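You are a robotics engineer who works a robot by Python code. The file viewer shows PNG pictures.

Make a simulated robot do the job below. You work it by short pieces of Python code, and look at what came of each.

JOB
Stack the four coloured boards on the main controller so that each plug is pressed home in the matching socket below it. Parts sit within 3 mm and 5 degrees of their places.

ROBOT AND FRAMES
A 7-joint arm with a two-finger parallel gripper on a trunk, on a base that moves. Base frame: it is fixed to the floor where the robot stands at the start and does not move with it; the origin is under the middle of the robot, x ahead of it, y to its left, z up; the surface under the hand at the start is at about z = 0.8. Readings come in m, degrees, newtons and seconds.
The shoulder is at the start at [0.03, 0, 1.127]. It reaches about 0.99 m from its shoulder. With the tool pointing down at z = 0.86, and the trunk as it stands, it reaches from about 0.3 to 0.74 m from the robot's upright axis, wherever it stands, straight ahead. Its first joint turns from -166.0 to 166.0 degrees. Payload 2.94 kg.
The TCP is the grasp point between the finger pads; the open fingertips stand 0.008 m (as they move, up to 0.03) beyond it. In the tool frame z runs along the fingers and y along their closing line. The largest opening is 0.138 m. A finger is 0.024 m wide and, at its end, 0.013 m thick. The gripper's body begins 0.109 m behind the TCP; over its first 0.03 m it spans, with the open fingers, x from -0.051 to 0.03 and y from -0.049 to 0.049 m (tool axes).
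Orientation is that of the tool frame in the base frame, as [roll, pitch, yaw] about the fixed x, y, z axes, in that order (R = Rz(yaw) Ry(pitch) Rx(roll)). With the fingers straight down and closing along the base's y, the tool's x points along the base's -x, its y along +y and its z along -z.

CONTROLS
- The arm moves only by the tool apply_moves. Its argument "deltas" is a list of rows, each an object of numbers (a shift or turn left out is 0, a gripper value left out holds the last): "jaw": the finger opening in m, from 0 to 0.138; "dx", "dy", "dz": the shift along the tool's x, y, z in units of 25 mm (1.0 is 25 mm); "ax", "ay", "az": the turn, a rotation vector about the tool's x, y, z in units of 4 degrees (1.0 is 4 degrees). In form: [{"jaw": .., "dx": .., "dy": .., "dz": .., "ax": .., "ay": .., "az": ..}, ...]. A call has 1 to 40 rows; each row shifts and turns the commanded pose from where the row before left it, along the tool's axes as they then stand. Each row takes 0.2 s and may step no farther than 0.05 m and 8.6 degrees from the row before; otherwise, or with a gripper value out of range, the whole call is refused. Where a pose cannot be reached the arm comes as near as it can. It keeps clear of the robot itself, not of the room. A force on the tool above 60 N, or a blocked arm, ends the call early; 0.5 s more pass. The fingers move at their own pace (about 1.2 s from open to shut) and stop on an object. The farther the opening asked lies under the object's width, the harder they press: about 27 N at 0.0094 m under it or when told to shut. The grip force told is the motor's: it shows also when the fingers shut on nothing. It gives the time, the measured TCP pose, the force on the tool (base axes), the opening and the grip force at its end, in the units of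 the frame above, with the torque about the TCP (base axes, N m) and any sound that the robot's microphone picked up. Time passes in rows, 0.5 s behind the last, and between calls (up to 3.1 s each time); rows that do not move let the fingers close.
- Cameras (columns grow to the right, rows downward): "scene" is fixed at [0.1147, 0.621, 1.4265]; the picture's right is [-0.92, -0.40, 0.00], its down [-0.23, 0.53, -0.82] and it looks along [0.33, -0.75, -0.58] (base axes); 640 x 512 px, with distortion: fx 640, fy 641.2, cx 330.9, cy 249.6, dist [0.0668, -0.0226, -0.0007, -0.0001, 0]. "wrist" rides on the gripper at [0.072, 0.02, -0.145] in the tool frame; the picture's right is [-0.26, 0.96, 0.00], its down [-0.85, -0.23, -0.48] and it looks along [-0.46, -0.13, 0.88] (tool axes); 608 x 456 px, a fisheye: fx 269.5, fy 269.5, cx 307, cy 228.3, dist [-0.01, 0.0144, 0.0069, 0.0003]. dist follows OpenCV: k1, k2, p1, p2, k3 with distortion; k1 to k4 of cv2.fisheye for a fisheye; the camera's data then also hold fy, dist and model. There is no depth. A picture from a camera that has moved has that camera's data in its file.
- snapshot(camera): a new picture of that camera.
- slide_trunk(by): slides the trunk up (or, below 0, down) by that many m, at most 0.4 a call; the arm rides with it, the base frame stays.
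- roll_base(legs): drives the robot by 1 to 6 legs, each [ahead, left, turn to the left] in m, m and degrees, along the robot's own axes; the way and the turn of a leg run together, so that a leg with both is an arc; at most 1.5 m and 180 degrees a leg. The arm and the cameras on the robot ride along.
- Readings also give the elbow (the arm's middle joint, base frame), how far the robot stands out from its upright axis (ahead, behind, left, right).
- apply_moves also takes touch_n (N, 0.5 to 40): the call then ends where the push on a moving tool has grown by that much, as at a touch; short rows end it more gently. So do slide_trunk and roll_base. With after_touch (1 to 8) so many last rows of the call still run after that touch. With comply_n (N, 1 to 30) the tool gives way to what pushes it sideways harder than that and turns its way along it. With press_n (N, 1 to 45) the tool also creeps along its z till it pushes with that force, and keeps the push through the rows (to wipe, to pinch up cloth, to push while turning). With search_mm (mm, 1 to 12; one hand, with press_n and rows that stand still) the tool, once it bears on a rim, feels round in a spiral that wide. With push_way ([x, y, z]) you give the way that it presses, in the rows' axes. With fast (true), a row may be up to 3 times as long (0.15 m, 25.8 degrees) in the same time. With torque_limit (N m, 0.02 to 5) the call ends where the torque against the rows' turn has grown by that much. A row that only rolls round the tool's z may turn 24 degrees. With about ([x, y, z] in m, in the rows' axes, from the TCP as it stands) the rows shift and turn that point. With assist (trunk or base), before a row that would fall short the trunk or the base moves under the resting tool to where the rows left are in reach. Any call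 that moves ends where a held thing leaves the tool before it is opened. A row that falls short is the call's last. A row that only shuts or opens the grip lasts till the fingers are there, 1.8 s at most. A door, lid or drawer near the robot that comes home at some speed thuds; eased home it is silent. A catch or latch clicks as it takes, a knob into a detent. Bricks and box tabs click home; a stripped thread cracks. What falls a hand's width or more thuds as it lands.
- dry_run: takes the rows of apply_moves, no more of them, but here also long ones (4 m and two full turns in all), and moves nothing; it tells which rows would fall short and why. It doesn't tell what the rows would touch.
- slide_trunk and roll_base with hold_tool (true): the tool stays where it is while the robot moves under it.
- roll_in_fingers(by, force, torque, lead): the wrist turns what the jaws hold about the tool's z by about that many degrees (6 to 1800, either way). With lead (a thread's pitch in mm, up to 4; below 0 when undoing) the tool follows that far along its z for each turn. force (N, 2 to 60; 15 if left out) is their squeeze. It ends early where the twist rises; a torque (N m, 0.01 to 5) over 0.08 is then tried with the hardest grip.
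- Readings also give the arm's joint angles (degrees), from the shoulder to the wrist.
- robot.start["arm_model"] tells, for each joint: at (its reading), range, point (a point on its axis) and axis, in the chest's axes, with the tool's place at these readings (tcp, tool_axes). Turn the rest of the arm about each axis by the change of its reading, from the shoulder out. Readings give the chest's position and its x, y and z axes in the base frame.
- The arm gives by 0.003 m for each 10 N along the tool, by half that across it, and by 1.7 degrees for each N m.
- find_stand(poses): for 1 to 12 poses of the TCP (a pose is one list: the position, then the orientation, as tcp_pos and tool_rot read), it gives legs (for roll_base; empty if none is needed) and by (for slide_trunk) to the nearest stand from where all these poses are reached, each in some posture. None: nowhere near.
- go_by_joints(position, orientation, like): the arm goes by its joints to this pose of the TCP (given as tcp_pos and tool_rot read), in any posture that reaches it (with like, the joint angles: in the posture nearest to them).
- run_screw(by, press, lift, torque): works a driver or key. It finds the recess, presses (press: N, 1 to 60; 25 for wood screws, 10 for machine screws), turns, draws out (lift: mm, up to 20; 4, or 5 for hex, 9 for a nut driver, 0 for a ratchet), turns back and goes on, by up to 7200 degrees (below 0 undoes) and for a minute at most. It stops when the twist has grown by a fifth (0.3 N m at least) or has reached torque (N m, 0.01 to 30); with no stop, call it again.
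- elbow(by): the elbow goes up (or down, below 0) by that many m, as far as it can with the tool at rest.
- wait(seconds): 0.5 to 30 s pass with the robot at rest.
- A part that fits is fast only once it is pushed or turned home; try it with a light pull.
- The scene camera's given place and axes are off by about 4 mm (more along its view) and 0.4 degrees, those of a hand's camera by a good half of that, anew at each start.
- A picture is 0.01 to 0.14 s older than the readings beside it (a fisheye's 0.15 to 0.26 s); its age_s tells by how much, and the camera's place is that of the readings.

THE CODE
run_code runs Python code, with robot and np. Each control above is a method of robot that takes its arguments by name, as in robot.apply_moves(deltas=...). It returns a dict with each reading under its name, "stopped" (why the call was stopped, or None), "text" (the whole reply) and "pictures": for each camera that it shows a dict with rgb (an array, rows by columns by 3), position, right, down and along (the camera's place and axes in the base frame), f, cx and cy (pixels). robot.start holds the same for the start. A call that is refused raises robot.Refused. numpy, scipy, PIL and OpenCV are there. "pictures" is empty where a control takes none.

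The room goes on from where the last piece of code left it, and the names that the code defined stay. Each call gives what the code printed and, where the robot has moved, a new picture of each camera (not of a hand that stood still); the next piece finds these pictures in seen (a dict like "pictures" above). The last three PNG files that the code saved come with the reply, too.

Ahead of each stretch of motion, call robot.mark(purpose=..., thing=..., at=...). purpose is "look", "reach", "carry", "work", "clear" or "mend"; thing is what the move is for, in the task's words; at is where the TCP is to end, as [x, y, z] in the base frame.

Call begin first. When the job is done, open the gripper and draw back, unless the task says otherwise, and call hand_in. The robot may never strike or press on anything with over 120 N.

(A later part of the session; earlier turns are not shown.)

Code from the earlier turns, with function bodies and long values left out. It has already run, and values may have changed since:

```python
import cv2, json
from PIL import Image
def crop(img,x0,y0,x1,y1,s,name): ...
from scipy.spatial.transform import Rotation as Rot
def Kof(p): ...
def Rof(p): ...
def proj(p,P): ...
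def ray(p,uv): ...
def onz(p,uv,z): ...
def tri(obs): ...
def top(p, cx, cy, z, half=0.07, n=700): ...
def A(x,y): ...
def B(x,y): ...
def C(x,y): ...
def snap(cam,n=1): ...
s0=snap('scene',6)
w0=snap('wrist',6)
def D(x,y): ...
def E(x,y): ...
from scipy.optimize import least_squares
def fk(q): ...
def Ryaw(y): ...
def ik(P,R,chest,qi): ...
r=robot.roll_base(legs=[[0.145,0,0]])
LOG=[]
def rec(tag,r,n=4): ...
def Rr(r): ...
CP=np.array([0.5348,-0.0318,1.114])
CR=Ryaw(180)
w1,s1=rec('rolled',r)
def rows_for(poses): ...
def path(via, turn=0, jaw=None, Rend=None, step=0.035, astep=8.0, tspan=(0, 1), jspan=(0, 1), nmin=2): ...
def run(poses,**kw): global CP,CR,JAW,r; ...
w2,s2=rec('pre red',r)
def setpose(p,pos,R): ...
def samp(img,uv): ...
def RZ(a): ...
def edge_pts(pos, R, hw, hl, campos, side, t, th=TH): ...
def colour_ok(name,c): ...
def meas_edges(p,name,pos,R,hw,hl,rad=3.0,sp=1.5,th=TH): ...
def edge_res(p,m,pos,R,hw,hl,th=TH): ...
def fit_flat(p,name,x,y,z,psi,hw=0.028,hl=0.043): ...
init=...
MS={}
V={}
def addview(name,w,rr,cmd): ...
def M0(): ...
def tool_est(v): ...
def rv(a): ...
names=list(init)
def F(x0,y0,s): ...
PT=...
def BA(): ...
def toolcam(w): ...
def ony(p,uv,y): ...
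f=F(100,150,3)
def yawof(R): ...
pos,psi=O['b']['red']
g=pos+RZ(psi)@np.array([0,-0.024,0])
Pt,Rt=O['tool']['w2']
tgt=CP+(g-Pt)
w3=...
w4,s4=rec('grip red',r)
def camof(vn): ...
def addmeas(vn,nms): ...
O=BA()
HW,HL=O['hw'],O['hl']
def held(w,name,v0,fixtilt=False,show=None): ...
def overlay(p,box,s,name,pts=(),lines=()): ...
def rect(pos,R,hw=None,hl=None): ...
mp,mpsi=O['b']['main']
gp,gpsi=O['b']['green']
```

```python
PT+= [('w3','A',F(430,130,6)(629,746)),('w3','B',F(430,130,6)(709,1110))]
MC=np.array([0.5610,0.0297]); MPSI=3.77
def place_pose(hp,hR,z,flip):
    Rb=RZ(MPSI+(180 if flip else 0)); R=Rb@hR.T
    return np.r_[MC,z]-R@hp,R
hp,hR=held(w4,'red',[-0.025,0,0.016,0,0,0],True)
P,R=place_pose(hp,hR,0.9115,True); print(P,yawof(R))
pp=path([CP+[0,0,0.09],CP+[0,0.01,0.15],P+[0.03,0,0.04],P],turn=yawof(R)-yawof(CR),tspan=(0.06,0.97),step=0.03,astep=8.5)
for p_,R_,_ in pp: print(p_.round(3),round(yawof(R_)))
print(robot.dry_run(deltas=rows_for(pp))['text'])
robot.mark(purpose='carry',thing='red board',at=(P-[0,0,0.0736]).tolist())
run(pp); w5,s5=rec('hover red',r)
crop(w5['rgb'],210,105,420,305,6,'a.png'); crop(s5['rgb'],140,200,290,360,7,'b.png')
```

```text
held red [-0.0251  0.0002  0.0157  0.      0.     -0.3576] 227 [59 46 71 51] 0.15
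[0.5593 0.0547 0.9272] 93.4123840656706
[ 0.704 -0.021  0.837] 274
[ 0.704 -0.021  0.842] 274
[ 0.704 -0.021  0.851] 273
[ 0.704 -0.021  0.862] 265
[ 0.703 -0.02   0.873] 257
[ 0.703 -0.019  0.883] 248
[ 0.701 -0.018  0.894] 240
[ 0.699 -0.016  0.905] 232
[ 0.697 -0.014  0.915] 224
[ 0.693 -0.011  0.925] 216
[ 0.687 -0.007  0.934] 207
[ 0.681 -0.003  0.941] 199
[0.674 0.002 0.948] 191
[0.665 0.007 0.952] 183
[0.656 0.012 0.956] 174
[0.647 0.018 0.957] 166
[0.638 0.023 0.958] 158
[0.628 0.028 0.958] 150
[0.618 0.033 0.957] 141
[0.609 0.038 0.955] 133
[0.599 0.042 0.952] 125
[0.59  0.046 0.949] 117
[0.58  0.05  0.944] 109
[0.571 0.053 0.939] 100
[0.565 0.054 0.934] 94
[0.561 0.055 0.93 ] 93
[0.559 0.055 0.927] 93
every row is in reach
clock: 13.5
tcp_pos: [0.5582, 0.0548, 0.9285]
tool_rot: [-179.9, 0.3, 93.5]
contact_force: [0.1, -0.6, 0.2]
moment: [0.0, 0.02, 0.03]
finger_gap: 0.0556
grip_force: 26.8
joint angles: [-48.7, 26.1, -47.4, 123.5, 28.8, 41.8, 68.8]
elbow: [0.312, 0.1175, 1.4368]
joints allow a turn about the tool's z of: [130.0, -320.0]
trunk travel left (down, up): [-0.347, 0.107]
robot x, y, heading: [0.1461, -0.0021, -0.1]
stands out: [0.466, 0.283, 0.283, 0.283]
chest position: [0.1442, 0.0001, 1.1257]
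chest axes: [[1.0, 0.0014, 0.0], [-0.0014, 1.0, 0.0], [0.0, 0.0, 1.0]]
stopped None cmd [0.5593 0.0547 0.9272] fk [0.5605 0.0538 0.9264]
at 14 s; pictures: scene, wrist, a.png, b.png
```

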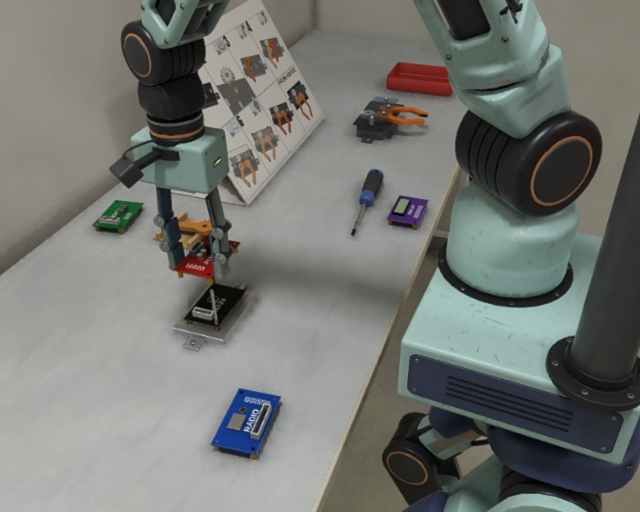

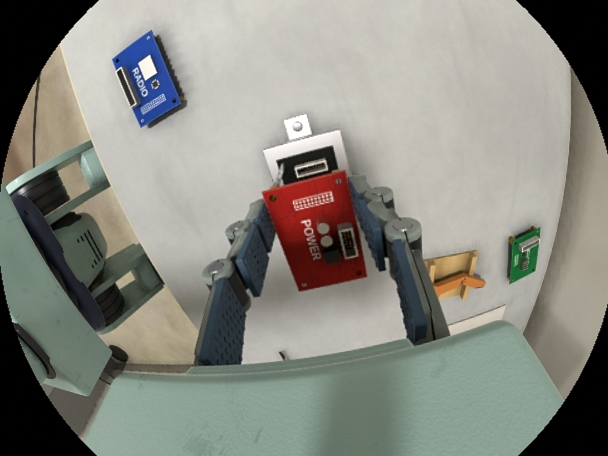

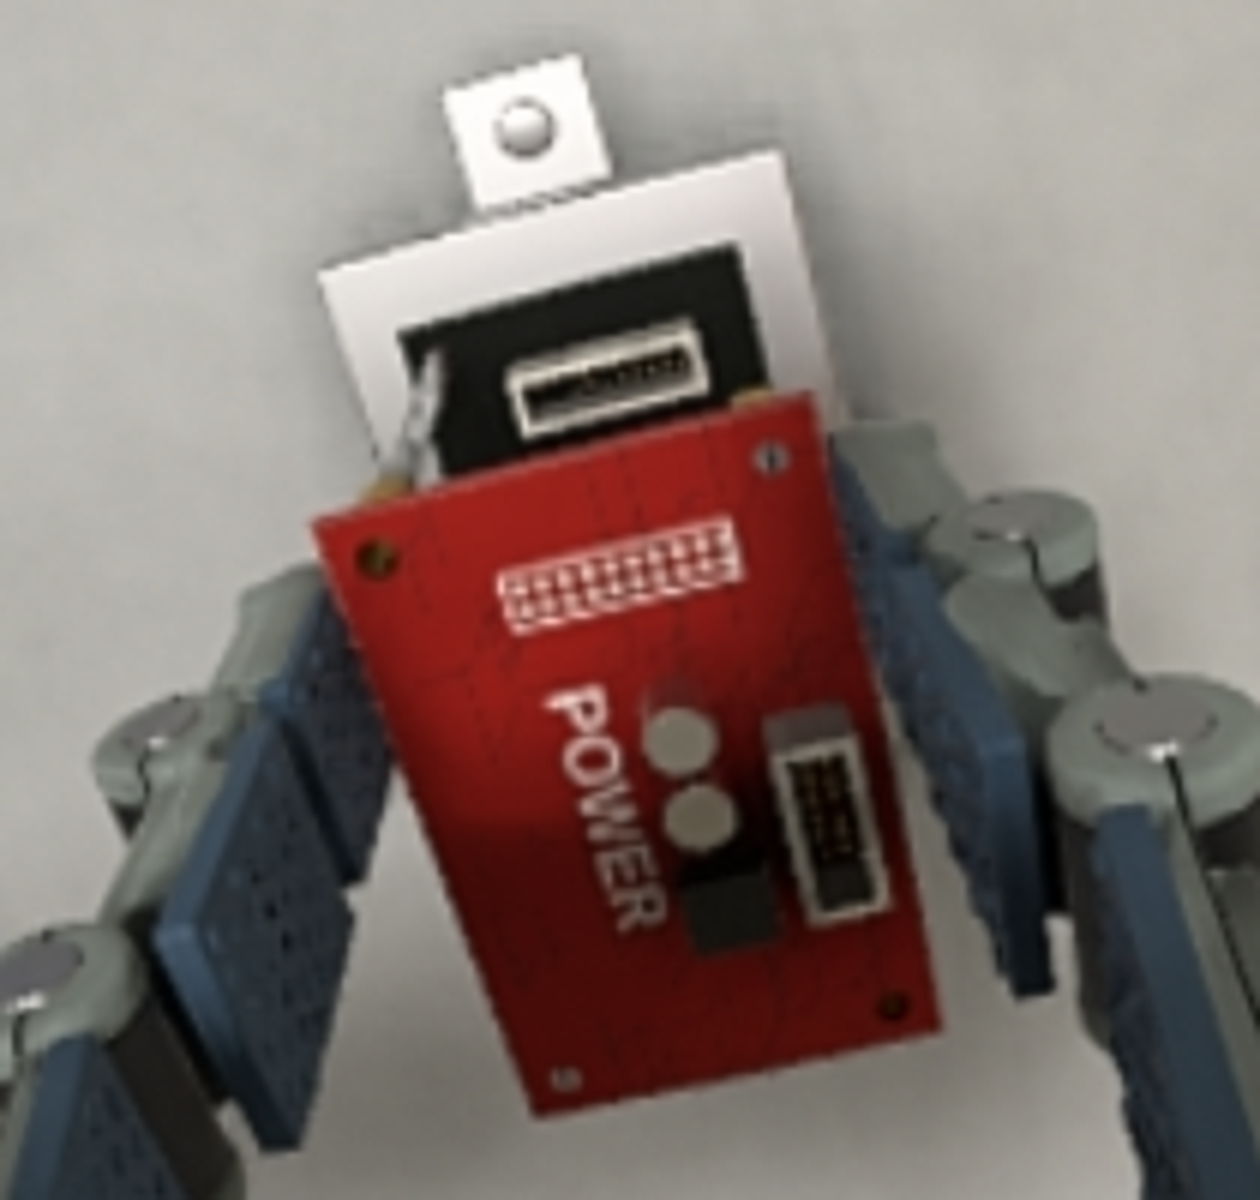

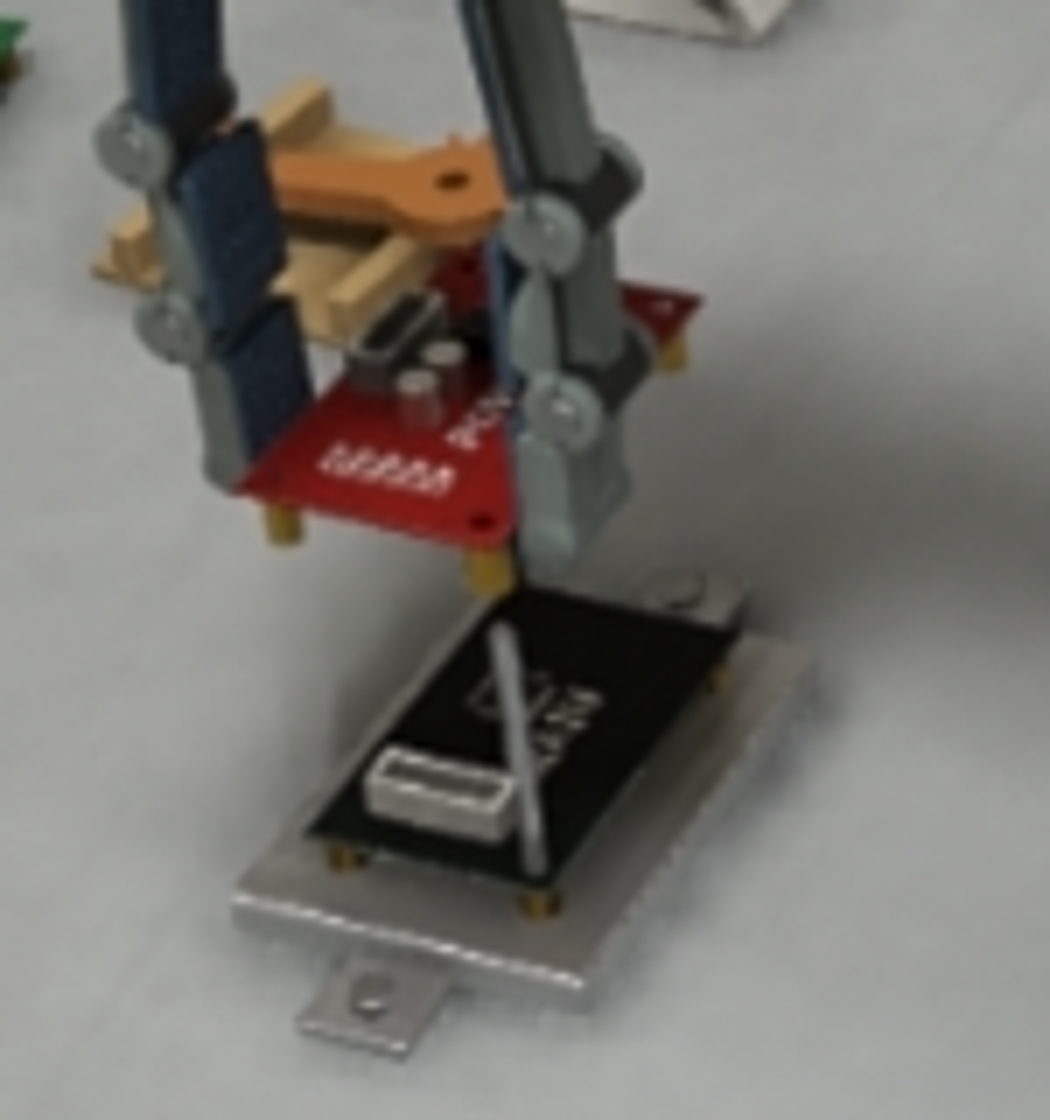

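```python
addview('w5',w5,LOG[-1]['r'],LOG[-1]['cmd']); addmeas('w5',['blue','green'])
def meas_main_end(p,rad,sgn=1):
    mp,mpsi=O['b']['main']; m=meas_edges(p,'main',mp,RZ(mpsi),HW,HL,rad,sp=1.0)
    return m[(m[:,0]==(1 if sgn>0 else 3))|((m[:,0]%2==0)&(sgn*m[:,1]>0.5))]
MS['w5','main']=meas_main_end(camof('w5'),4.5)
O=BA(); HW,HL=O['hw'],O['hl']
MS['w5','main']=meas_main_end(O['cams']['w5'],2.5); print(np.bincount(MS['w5','main'][:,0].astype(int)))
O=BA(); HW,HL=O['hw'],O['hl']
HO=np.array([0.0221,-0.0380,0])
def report(Pt,Rt,hp,hR):
    bp=Pt+Rt@hp;bR=Rt@hR
    print('board',bp,Rot.from_matrix(bR).as_euler('xyz',degrees=True))
    for s in(1,-1): print(' bush foot',bp+bR@(s*HO+[0,0,-0.013]))
    return bp,bR
for ft in (False,True):
    hp,hR=held(w5,'red',[-0.025,0,0.016,0,0,0],ft); bp,bR=report(*O['tool']['w5'],hp,hR)
mp,mpsi=O['b']['main']; print('pins by main',mp+RZ(mpsi)@HO,mp-RZ(mpsi)@HO)
for k in [('w5','main'),('w5','blue'),('w5','green')]:
    m=MS[k];e=edge_res(O['cams']['w5'],m,O['b'][k[1]][0],RZ(O['b'][k[1]][1]),HW,HL); print(k,[e[m[:,0]==s].mean().round(2) for s in range(4) if (m[:,0]==s).any()])
pl=[(q,np.r_[q[:2],mp[2]]) for q in O['pin'].values()]
hpts=[bp+bR@(s*HO+[0,0,z]) for s in(1,-1) for z in(0,-0.013)]
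overlay(O['cams']['w5'],(250,120,380,215),10,'a.png',pts=hpts,lines=rect(mp,RZ(mpsi))+pl)
sc=lambda s:setpose(s,O['cams']['s']['position'],Rof(O['cams']['s']))
overlay(sc(s5),(165,225,260,340),10,'b.png',pts=hpts,lines=rect(bp,bR)+pl)
```

```text
blue w5 [0.4156 0.1907 8.5271 0.0279 0.0437] 130 [52 32 20 26] 0.14
green w5 [ 0.8574 -0.1255 11.9777  0.0277  0.0436] 42 [23  0  0 19] 0.1
cost 187.50367735391734 scene [ 3.45 -1.57 -5.14 -0.19  0.16 -0.37] mount [-0.45 -1.6  -1.33  0.11  0.19  0.21] +- [0.42 0.43 2.25 0.05 0.07 0.12] [ 0.0704  0.0182 -0.1468] size 0.027592137099906926 0.043548674214834916 bias [ 0.0437 -0.0688 -0.0745 -0.2388]
{'main': (array([0.5609, 0.0293, 0.8243]), np.float64(3.6728399444365056)), 'blue': (array([0.4168, 0.1914, 0.8181]), np.float64(8.550008752490259)), 'red': (array([0.7014, 0.0031, 0.8181]), np.float64(3.6558400170925855)), 'green': (array([ 0.8569, -0.1245,  0.8181]), np.float64(11.833003074410362)), 'purple': (array([ 0.3863, -0.3396,  0.8181]), np.float64(3.367143744687477))} {'A': array([ 0.5847, -0.0062,  0.8917]), 'B': array([0.5364, 0.066 , 0.8869])} [0.08 0.11 2.32 2.31 0.44 0.41 2.32 0.58 0.61 2.32 0.23 0.25 0.18]
{'w0': [0.01, 0.21, -0.15, 0.02, -0.01, 0.09], 'w1': [-0.11, -0.5, 0.3, -0.06, 0.01, 0.05], 'w2': [-0.54, -0.11, 0.22, 0.07, 0.0, 0.02], 'w3': [0.46, 0.31, -0.07, -0.04, 0.01, -0.14], 'w5': [0.17, 0.09, -0.27, 0.02, -0.01, -0.01]}
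[19 58 10]
cost 177.56525411119313 scene [ 3.45 -1.49 -5.1  -0.19  0.15 -0.37] mount [-0.43 -1.58 -1.32  0.11  0.19  0.21] +- [0.42 0.43 2.25 0.05 0.07 0.12] [ 0.0704  0.0182 -0.1468] size 0.02760810302108526 0.04356055119334258 bias [ 0.0371 -0.0709 -0.0796 -0.2444]
{'main': (array([0.5609, 0.0293, 0.8243]), np.float64(3.684459671143771)), 'blue': (array([0.4168, 0.1915, 0.8181]), np.float64(8.543382507879155)), 'red': (array([0.7014, 0.0031, 0.8181]), np.float64(3.6525447742591446)), 'green': (array([ 0.8569, -0.1245,  0.8181]), np.float64(11.832221107014593)), 'purple': (array([ 0.3863, -0.3396,  0.8181]), np.float64(3.3640970625415556))} {'A': array([ 0.5847, -0.0062,  0.8917]), 'B': array([0.5364, 0.066 , 0.8869])} [0.08 0.11 2.32 2.31 0.44 0.41 2.32 0.58 0.61 2.32 0.23 0.25 0.18]
{'w0': [0.0, 0.21, -0.16, 0.02, -0.01, 0.08], 'w1': [-0.12, -0.5, 0.3, -0.06, 0.01, 0.05], 'w2': [-0.54, -0.1, 0.23, 0.07, 0.0, 0.02], 'w3': [0.46, 0.31, -0.06, -0.04, 0.01, -0.14], 'w5': [0.18, 0.09, -0.29, 0.02, -0.01, -0.01]}
held red [-0.0244  0.0007  0.0156  0.0489 -0.2735 -0.3026] 212 [64 46 46 56] 0.18
board [0.5615 0.0304 0.9118] [   0.4799   -0.075  -176.1941]
 bush foot [0.5369 0.0667 0.8985]
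 bush foot [ 0.5861 -0.0062  0.8991]
held red [-0.0242  0.0007  0.0152 -0.     -0.0001 -0.2731] 205 [64 46 38 57] 0.17
board [0.5615 0.0306 0.9122] [   0.2067   -0.0253 -176.2234]
 bush foot [0.537  0.067  0.8991]
 bush foot [ 0.5861 -0.0059  0.8993]
pins by main [ 0.5854 -0.0072  0.8243] [0.5364 0.0658 0.8243]
('w5', 'main') [np.float64(0.08), np.float64(0.05), np.float64(0.18)]
('w5', 'blue') [np.float64(-0.01), np.float64(-0.03), np.float64(-0.24), np.float64(-0.15)]
('w5', 'green') [np.float64(-0.03), np.float64(-0.07)]
at 14 s; pictures: a.png, b.png
```

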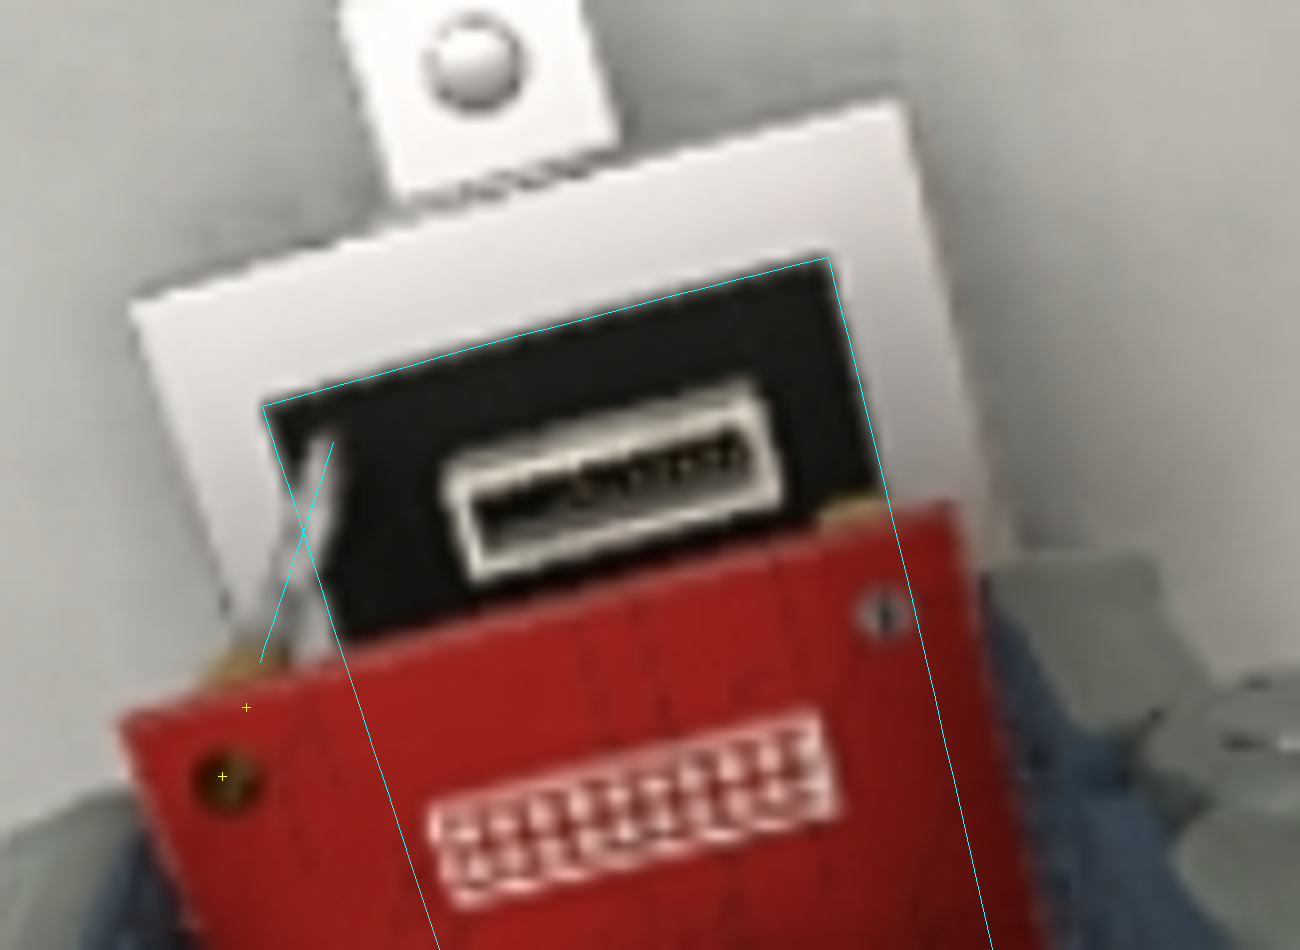

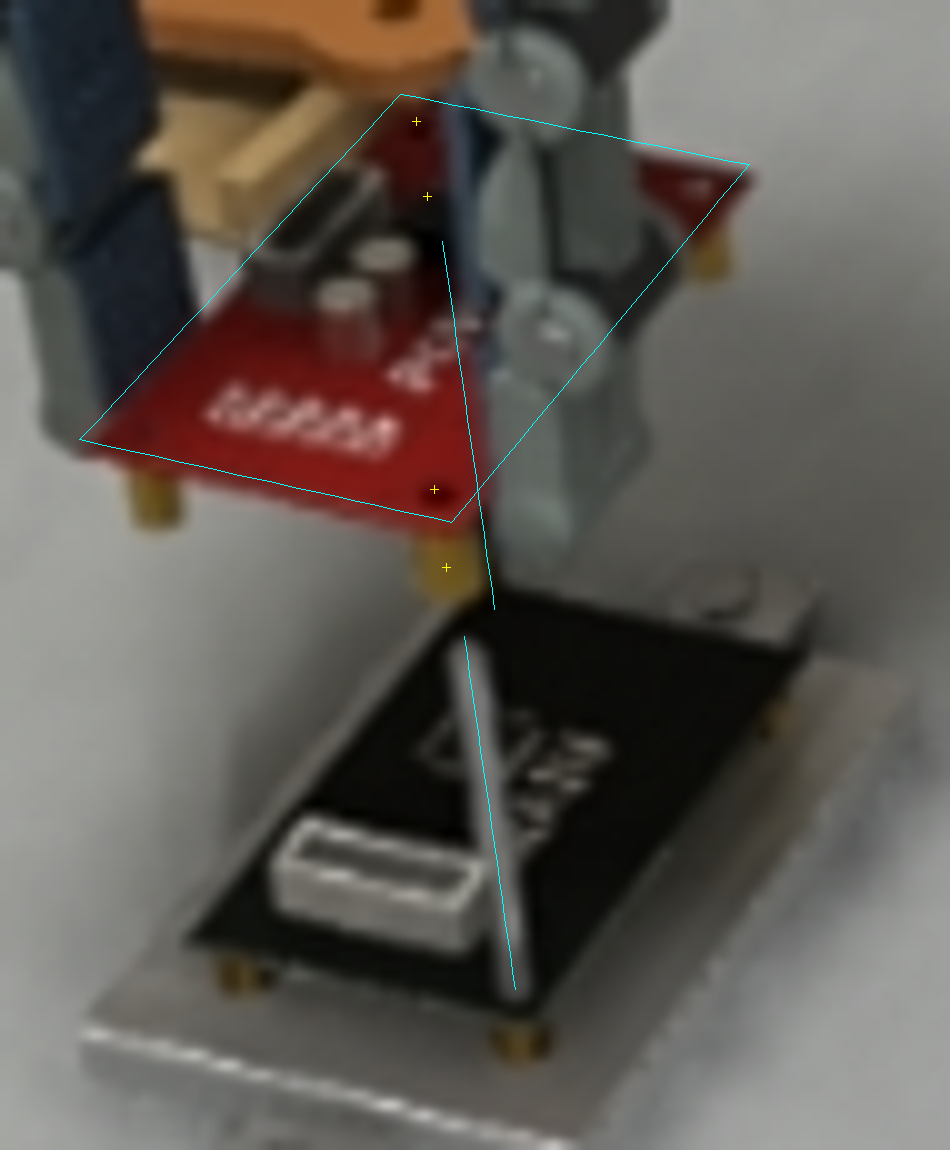

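```python
def hole_px(p,name,pos,R,s,show=False):
    # fit a blurred dark disc in the board plane
    c=pos+R@(s*HO); uv=proj(p,c)[0]; J=np.c_[proj(p,c+R[:,0]*1e-3)[0]-uv,proj(p,c+R[:,1]*1e-3)[0]-uv]; Ji=np.linalg.inv(J)
    u0,v0=np.round(uv).astype(int); U,Vv=np.meshgrid(np.arange(u0-9,u0+10),np.arange(v0-9,v0+10)); px=np.c_[U.ravel(),Vv.ravel()]
    px=px[np.linalg.norm((px-uv)@Ji.T,axis=1)<4.0]
    ch={'red':[1,0,0],'green':[0,1,0],'blue':[0,.5,.5],'purple':[.4,0,.6]}[name]
    I=p['rgb'][px[:,1],px[:,0]].astype(float)@np.array(ch)
    def f(x):
        d=(px-x[:2])@Ji.T; rr=np.linalg.norm(d,axis=1)+1e-9; g=np.linalg.norm((d/rr[:,None])@Ji,axis=1)
        a=1/(1+np.exp(-(rr-x[2])/g/0.4)); return (x[3]+x[4]*d[:,0]+x[5]*d[:,1])*a+x[6]*(1-a)-I
    s_=least_squares(f,[*uv,2,np.percentile(I,75),0,0,I.min()],loss='soft_l1',f_scale=5); return s_.x[:2],s_.x[2]
for vn,nm in [('w2','red'),('w3','red'),('w2','green'),('w3','green'),('w5','blue'),('s','blue')]:
    p=O['cams'][vn];pos,psi=O['b'][nm]
    hs=[hole_px(p,nm,pos,RZ(psi),s) for s in(1,-1)]
    L=[(onz(p,[h[0]],pos[2])[0]-pos)@RZ(psi)*1e3 for h in hs]
    print(vn,nm,((L[0]-L[1])/2).round(2),((L[0]+L[1])/2).round(2),[round(h[1],2) for h in hs])
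for w in (w3,w4,w5):
    p=toolcam(w); hp,hR=held(w,'red',[-0.025,0,0.016,0,0,0],True)
    hs=[hole_px(p,'red',hp,hR,s) for s in(1,-1)]; L=[onz(p,[h[0]],0.0157)[0]*1e3 for h in hs]
    print(hs,((L[0]-L[1])/2).round(2),((L[0]+L[1])/2).round(2))
print(O['tool']['w3'][0],O['tool']['w5'][0])
```

```text
w2 red [ 21.98 -37.78   0.  ] [ 0.15 -0.12  0.  ] [np.float64(2.12), np.float64(2.03)]
w3 red [ 21.96 -37.92   0.  ] [0.13 0.23 0.  ] [np.float64(2.33), np.float64(2.21)]
w2 green [ 21.98 -37.88   0.  ] [-0.18  0.19  0.  ] [np.float64(2.1), np.float64(2.1)]
w3 green [ 22.01 -38.02   0.  ] [-0.34  0.11  0.  ] [np.float64(2.23), np.float64(2.18)]
w5 blue [ 21.95 -38.01   0.  ] [-0.21 -0.18  0.  ] [np.float64(2.07), np.float64(2.07)]
s blue [ 21.9  -37.93   0.  ] [0.05 0.02 0.  ] [np.float64(1.96), np.float64(2.09)]
held red [-0.0244  0.0016  0.0157  0.      0.0002  0.2527] 245 [70 46 72 57] 0.18
[(array([273.6627, 196.6938]), np.float64(2.3315504841436208)), (array([359.2172, 272.1507]), np.float64(2.216248362698535))] [ 37.89 -21.88   0.  ] [-24.35   1.49  15.7 ]
held red [-0.0248  0.0007  0.016   0.      0.     -0.2772] 227 [59 46 71 51] 0.15
[(array([272.1299, 198.1119]), np.float64(2.4061408590219635)), (array([358.4642, 272.2967]), np.float64(2.1466794074866558))] [ 37.54 -22.22   0.  ] [-24.68   0.55  15.7 ]
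held red [-0.0242  0.0007  0.0152 -0.     -0.0001 -0.2731] 205 [64 46 38 57] 0.17
[(array([272.147, 197.897]), np.float64(2.330447380349324)), (array([358.4402, 272.4432]), np.float64(2.3070445338566614))] [ 37.68 -22.17   0.  ] [-24.68   0.55  15.7 ]
[ 0.7046 -0.021   0.8338] [0.5594 0.0547 0.9273]
at 14 s; pictures: none, as the robot has not moved
```

```python
HO=np.array([0.022,-0.038,0])
hp=np.array([-0.02506,0.00048,0.0163]); hR=rv([0,0,-0.38])@np.array([[0,-1,0],[-1,0,0],[0,0,-1.]])
bp,bR=report(*O['tool']['w5'],hp,hR)
MC=np.array([0.5608,0.0295]); MPSI=3.69
d=MC-bp[:2]; print(d)
def down(steps,dxy=(0,0),dyaw=0,nlat=2,jaw=None):
    out=[];z=0
    for i,s in enumerate(steps):
        z+=s/1e3;f=min(1,(i+1)/nlat); out.append((CP+np.r_[np.array(dxy)*f,-z],RZ(dyaw*f)@CR,jaw))
    return out
run(down([2,2,1.5]+[1]*10+[2,3,3,3],d),touch_n=2.5); w6,s6=rec('thread red',r)
crop(w6['rgb'],210,105,420,305,6,'a.png'); crop(s6['rgb'],140,200,290,360,7,'b.png')
```

```text
board [0.5614 0.0297 0.9111] [   0.2065   -0.0257 -176.1165]
 bush foot [0.5368 0.0661 0.898 ]
 bush foot [ 0.5859 -0.0068  0.8982]
[-0.0006 -0.0002]
clock: 17.2
tcp_pos: [0.5588, 0.0541, 0.8991]
tool_rot: [180.0, 0.4, 93.5]
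contact_force: [0.9, -2.3, -0.5]
moment: [0.01, 0.0, 0.02]
finger_gap: 0.0556
grip_force: 27.1
joint angles: [-45.7, 29.1, -43.8, 124.4, 32.5, 38.2, 65.7]
elbow: [0.3259, 0.124, 1.427]
joints allow a turn about the tool's z of: [130.0, -320.0]
trunk travel left (down, up): [-0.347, 0.107]
robot x, y, heading: [0.1461, -0.0021, -0.1]
stands out: [0.466, 0.283, 0.283, 0.283]
chest position: [0.1439, 0.0013, 1.1264]
chest axes: [[1.0, 0.0013, -0.0003], [-0.0013, 1.0, 0.0001], [0.0003, -0.0001, 1.0]]
stopped None cmd [0.5587 0.0545 0.9007] fk [0.5597 0.0554 0.9007]
at 17 s; pictures: scene, wrist, a.png, b.png
```

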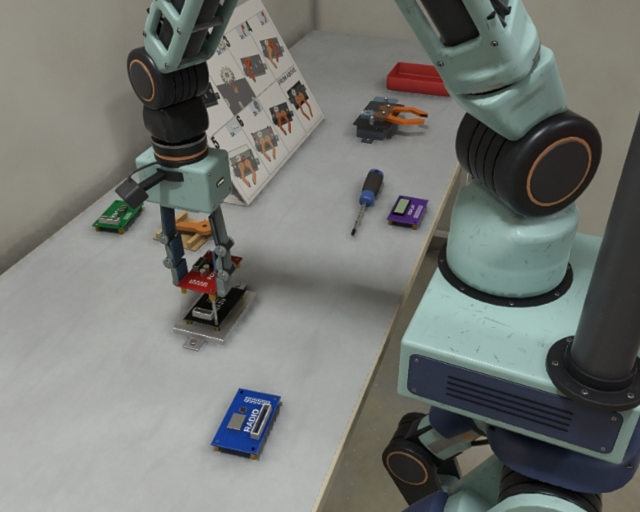

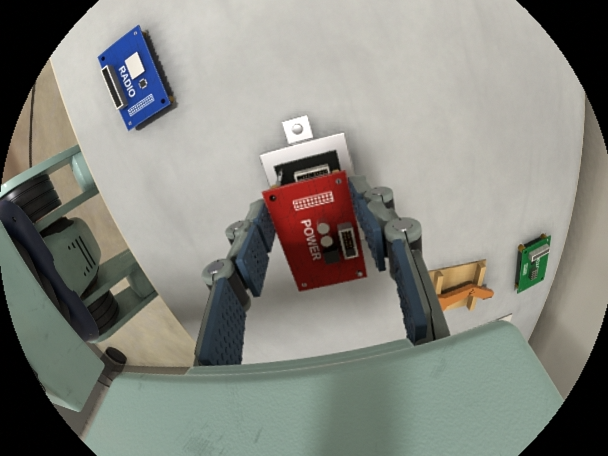

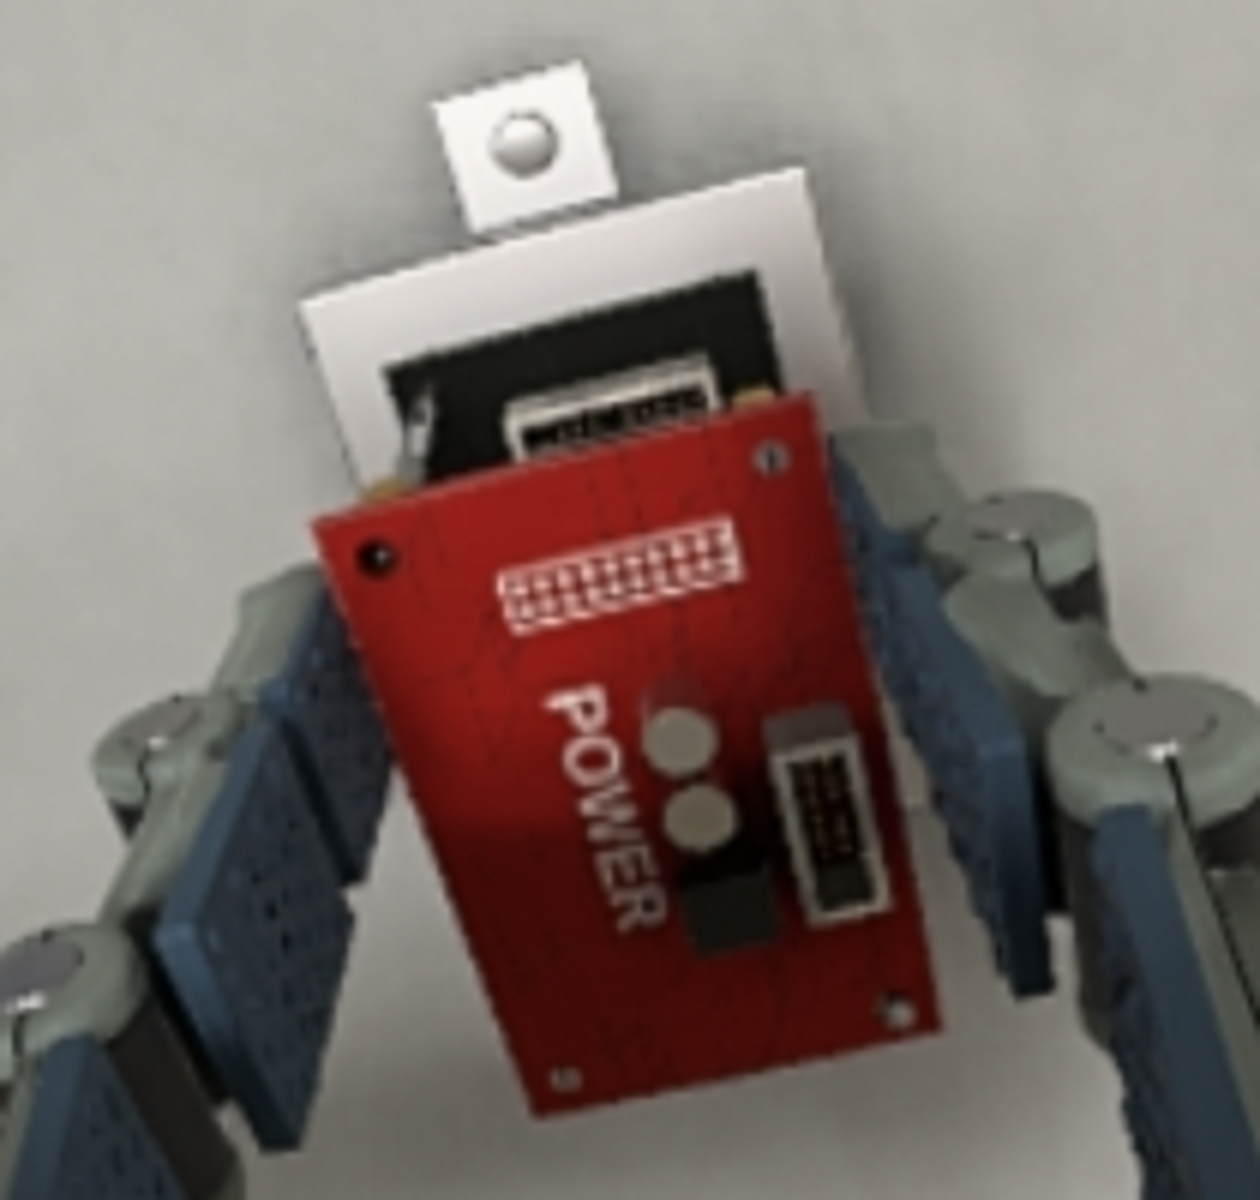

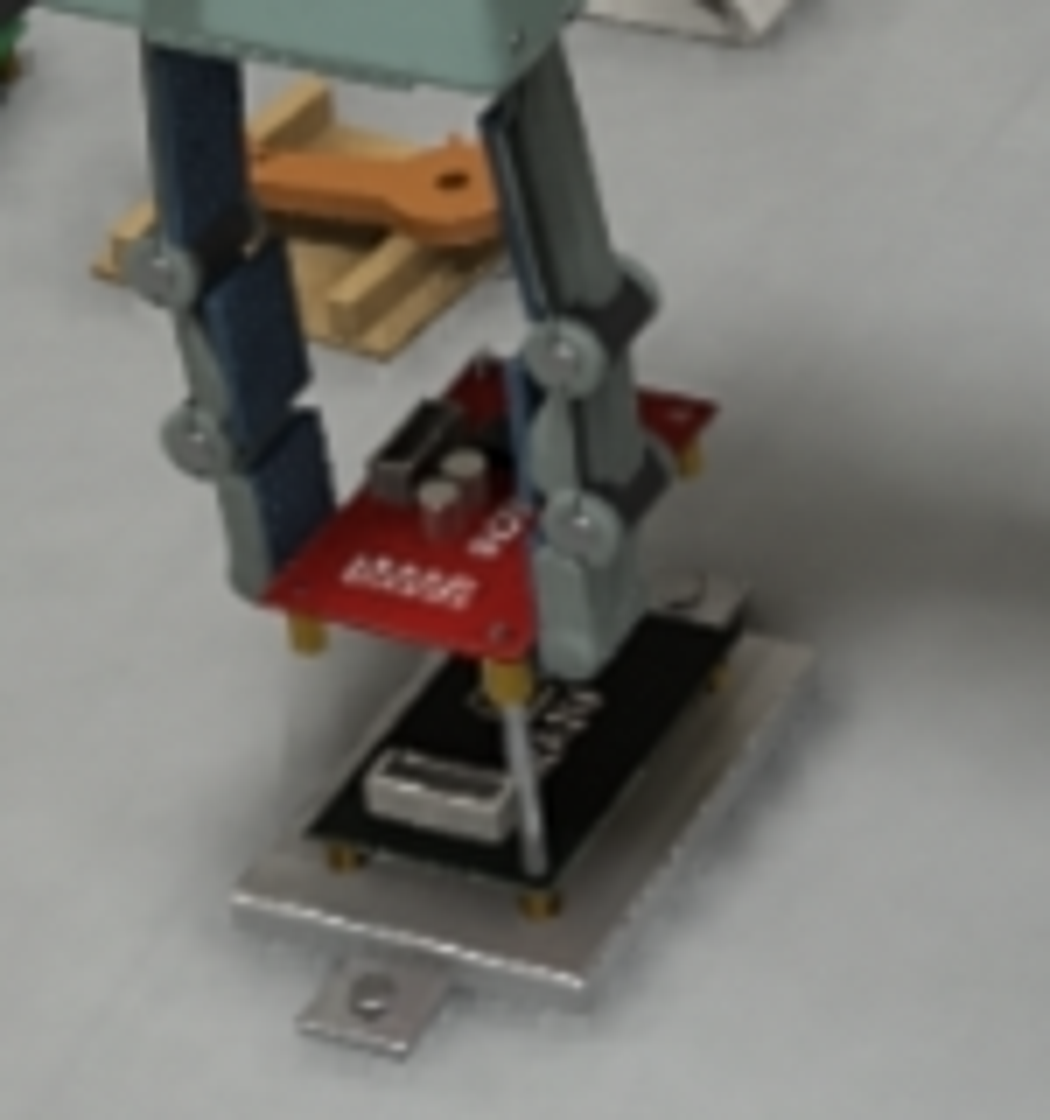

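```python
run(down([3,4.5,4.5,4.5,4.5,4.5,4,3,2]+[1.2]*11,(0.0001,-0.0005)),touch_n=5); w7,s7=rec('touch red',r)
def locate(w,rr,nms,extra=None,verbose=True):
    # tool pose from the readings and the edges of boards at known places
    P0,R0=tool_est(dict(w=w,r=rr)); x=np.zeros(6)
    def cam(x):
        P=P0+x[:3]/1e3;R=rv(x[3:])@R0; return setpose(w,P+R@O['mt'],O['mR']@R.T),P,R
    for rad in(4,2.5):
        c=cam(x)[0]; ms={nm:meas_edges(c,nm,O['b'][nm][0],RZ(O['b'][nm][1]),HW,HL,rad) for nm in nms}
        if extra: ms={nm:(m[extra[nm](m)] if nm in extra else m) for nm,m in ms.items()}
        ms={k:m for k,m in ms.items() if len(m)>5}
        def f(x):
            c=cam(x)[0];o=[x/np.array([.5,.5,.5,.08,.08,.08])]
            for nm,m in ms.items():
                e=edge_res(c,m,O['b'][nm][0],RZ(O['b'][nm][1]),HW,HL)*m[:,6]/0.2; o.append(np.sign(e)*np.sqrt(2*(np.sqrt(1+e*e)-1))*np.sqrt(12/len(m)))
            return np.concatenate(o)
        s=least_squares(f,x);x=s.x
    c,P,R=cam(x)
    if verbose: print('locate',x.round(2),P,Rot.from_matrix(R).as_euler('xyz',degrees=True).round(2),{k:len(m) for k,m in ms.items()},round(s.cost,1))
    return c,P,R
c,Pt,Rt=locate(w7,r,['blue','green']); h=held(w7,'red',[-0.025,0,0.016,0,0,0]); report(Pt,Rt,hp,hR)
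crop(w7['rgb'],210,105,420,305,6,'a.png'); crop(s7['rgb'],140,200,290,360,7,'b.png')
```

```text
clock: 22.0
tcp_pos: [0.5581, 0.0543, 0.8544]
tool_rot: [-179.9, 0.3, 93.5]
contact_force: [-1.0, -0.7, -0.1]
moment: [-0.01, -0.01, -0.03]
finger_gap: 0.0556
grip_force: 27.2
joint angles: [-40.6, 35.1, -38.0, 124.8, 40.2, 32.8, 59.2]
elbow: [0.3599, 0.1334, 1.4067]
joints allow a turn about the tool's z of: [140.0, -320.0]
trunk travel left (down, up): [-0.347, 0.107]
robot x, y, heading: [0.1461, -0.0021, -0.1]
stands out: [0.469, 0.283, 0.283, 0.283]
chest position: [0.1437, 0.0013, 1.1265]
chest axes: [[1.0, 0.0014, -0.0001], [-0.0014, 1.0, 0.0001], [0.0001, -0.0001, 1.0]]
heard: snap
stopped in row 20: the force on the tool changed by as much as was asked; the commanded pose now lies on the row's line, as far along as the tool got
stopped stopped in row 20: the force on the tool changed by as much as was asked; the commanded pose now lies on the row's line, as far along as the tool got cmd [0.5581 0.0543 0.8544] fk [0.5598 0.0541 0.854 ]
locate [-0.14  0.12 -0.2   0.02 -0.03 -0.02] [0.5585 0.0542 0.8541] [180.     0.24  93.52] {'blue': 95, 'green': 93} 6.6
held red [-0.0245  0.0007  0.0158  0.3156 -0.2973 -0.2961] 173 [56 36 25 56] 0.18
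board [0.5605 0.0292 0.8379] [   0.2388    0.002  -176.1011]
 bush foot [0.536  0.0655 0.8247]
 bush foot [ 0.5851 -0.0073  0.8251]
at 22 s; pictures: scene, wrist, a.png, b.png
```

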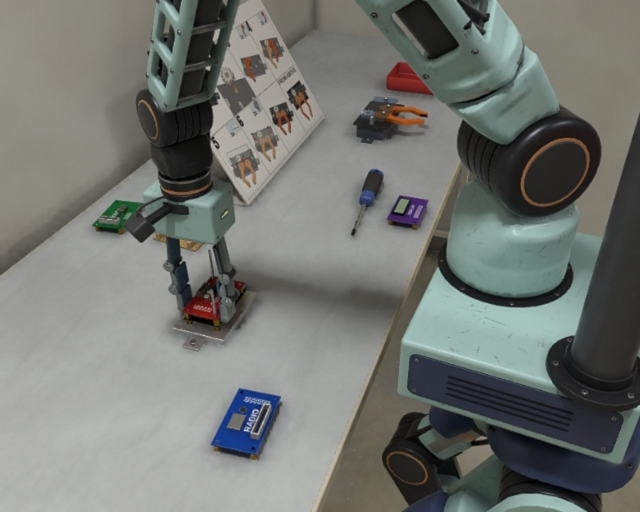

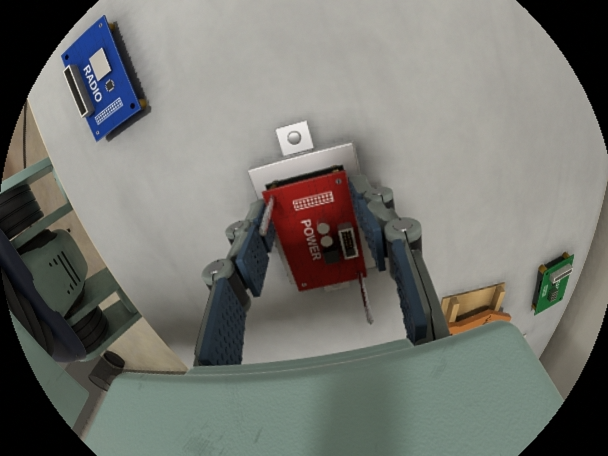

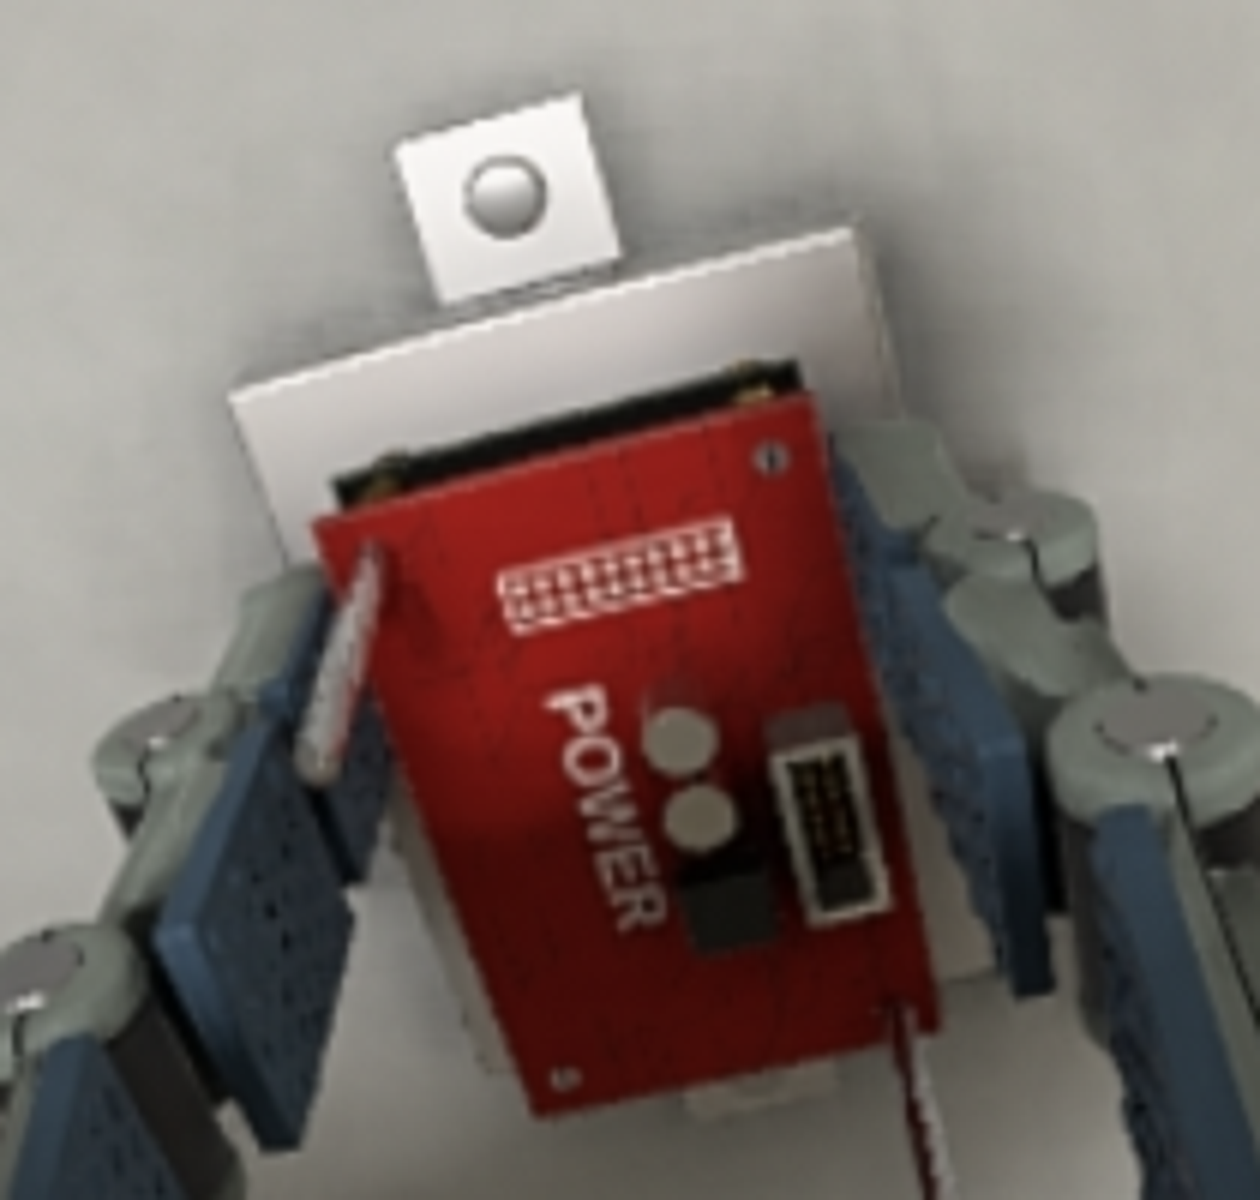

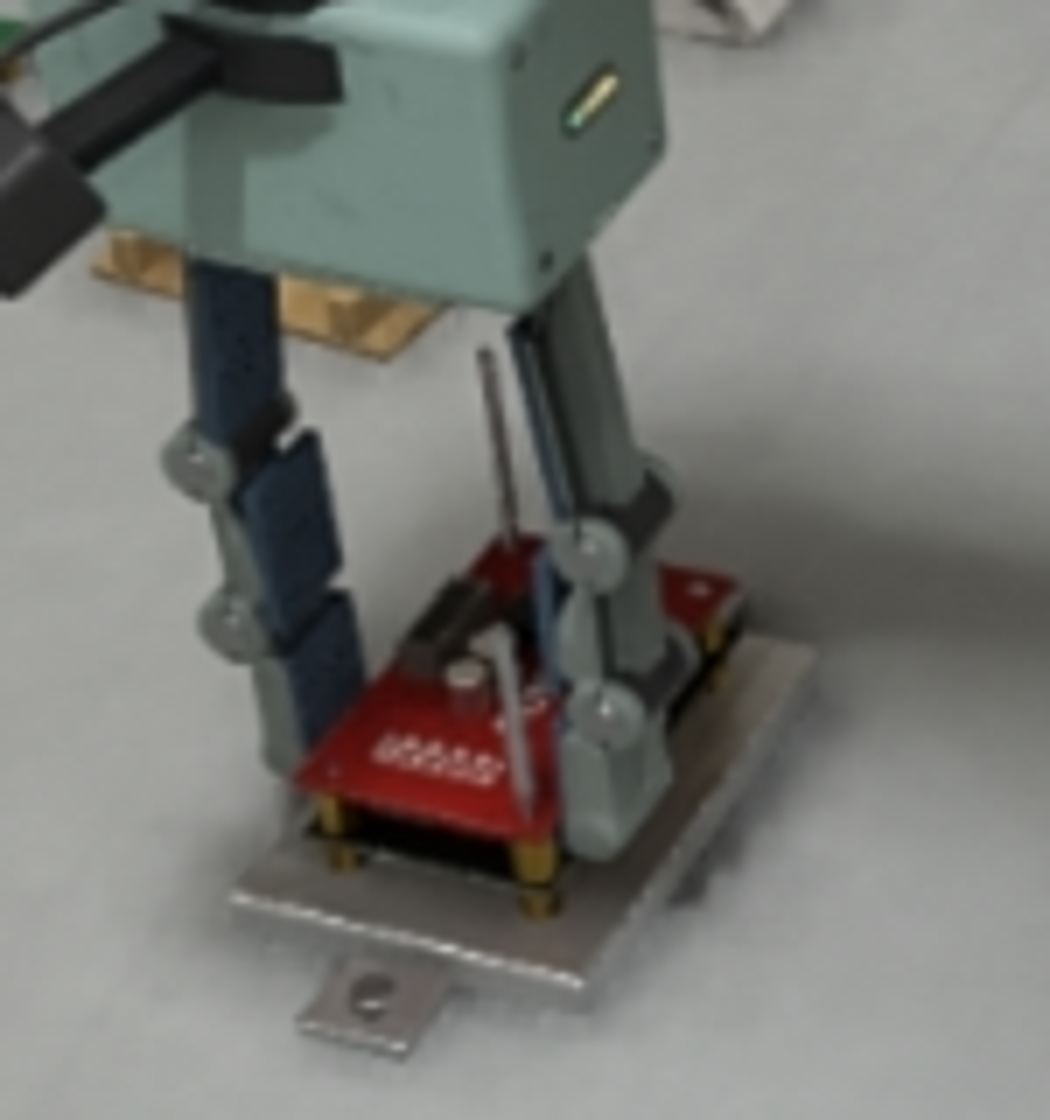

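```python
CP=Pt.copy(); CR=Ryaw(93.45)
robot.mark(purpose='work',thing='red board',at=CP.tolist())
run(down([1.5,1.5,1.5,0,0,0])); w8,s8=rec('press red',r,2)
c,Pt,Rt=locate(w8,r,['blue','green']); h=held(w8,'red',[-0.025,0,0.016,0,0,0]); report(Pt,Rt,hp,hR)
Image.fromarray(np.hstack([overlay(s,(170,265,260,345),9,None) for s in (s7,s8)])).save('a.png')
```

```text
clock: 23.2
tcp_pos: [0.558, 0.0543, 0.8543]
tool_rot: [180.0, 0.3, 93.5]
contact_force: [0.2, 0.1, 10.4]
mean force: [0.86, 0.45, 10.86]
moment: [-0.13, 0.09, 0.0]
finger_gap: 0.0556
grip_force: 26.5
joint angles: [-40.6, 35.1, -37.9, 124.8, 40.3, 32.8, 59.1]
elbow: [0.3583, 0.133, 1.4063]
joints allow a turn about the tool's z of: [140.0, -320.0]
trunk travel left (down, up): [-0.347, 0.107]
robot x, y, heading: [0.1461, -0.0021, -0.1]
stands out: [0.468, 0.283, 0.283, 0.283]
chest position: [0.1428, -0.0001, 1.1272]
chest axes: [[1.0, 0.0014, 0.0007], [-0.0014, 1.0, 0.0], [-0.0007, 0.0, 1.0]]
stopped None cmd [0.5585 0.0542 0.8496] fk [0.5588 0.0537 0.8545]
locate [ 0.08  0.26 -0.5   0.02 -0.03 -0.01] [0.5584 0.0542 0.854 ] [179.92   0.25  93.53] {'blue': 93, 'green': 93} 6.5
held red [-0.0244  0.0007  0.0158  0.3247 -0.2777 -0.3209] 182 [63 37 26 56] 0.21
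board [0.5605 0.0292 0.8378] [   0.2471    0.0768 -176.0898]
 bush foot [0.536  0.0655 0.8246]
 bush foot [ 0.5851 -0.0073  0.825 ]
at 23 s; pictures: scene, wrist, a.png
```

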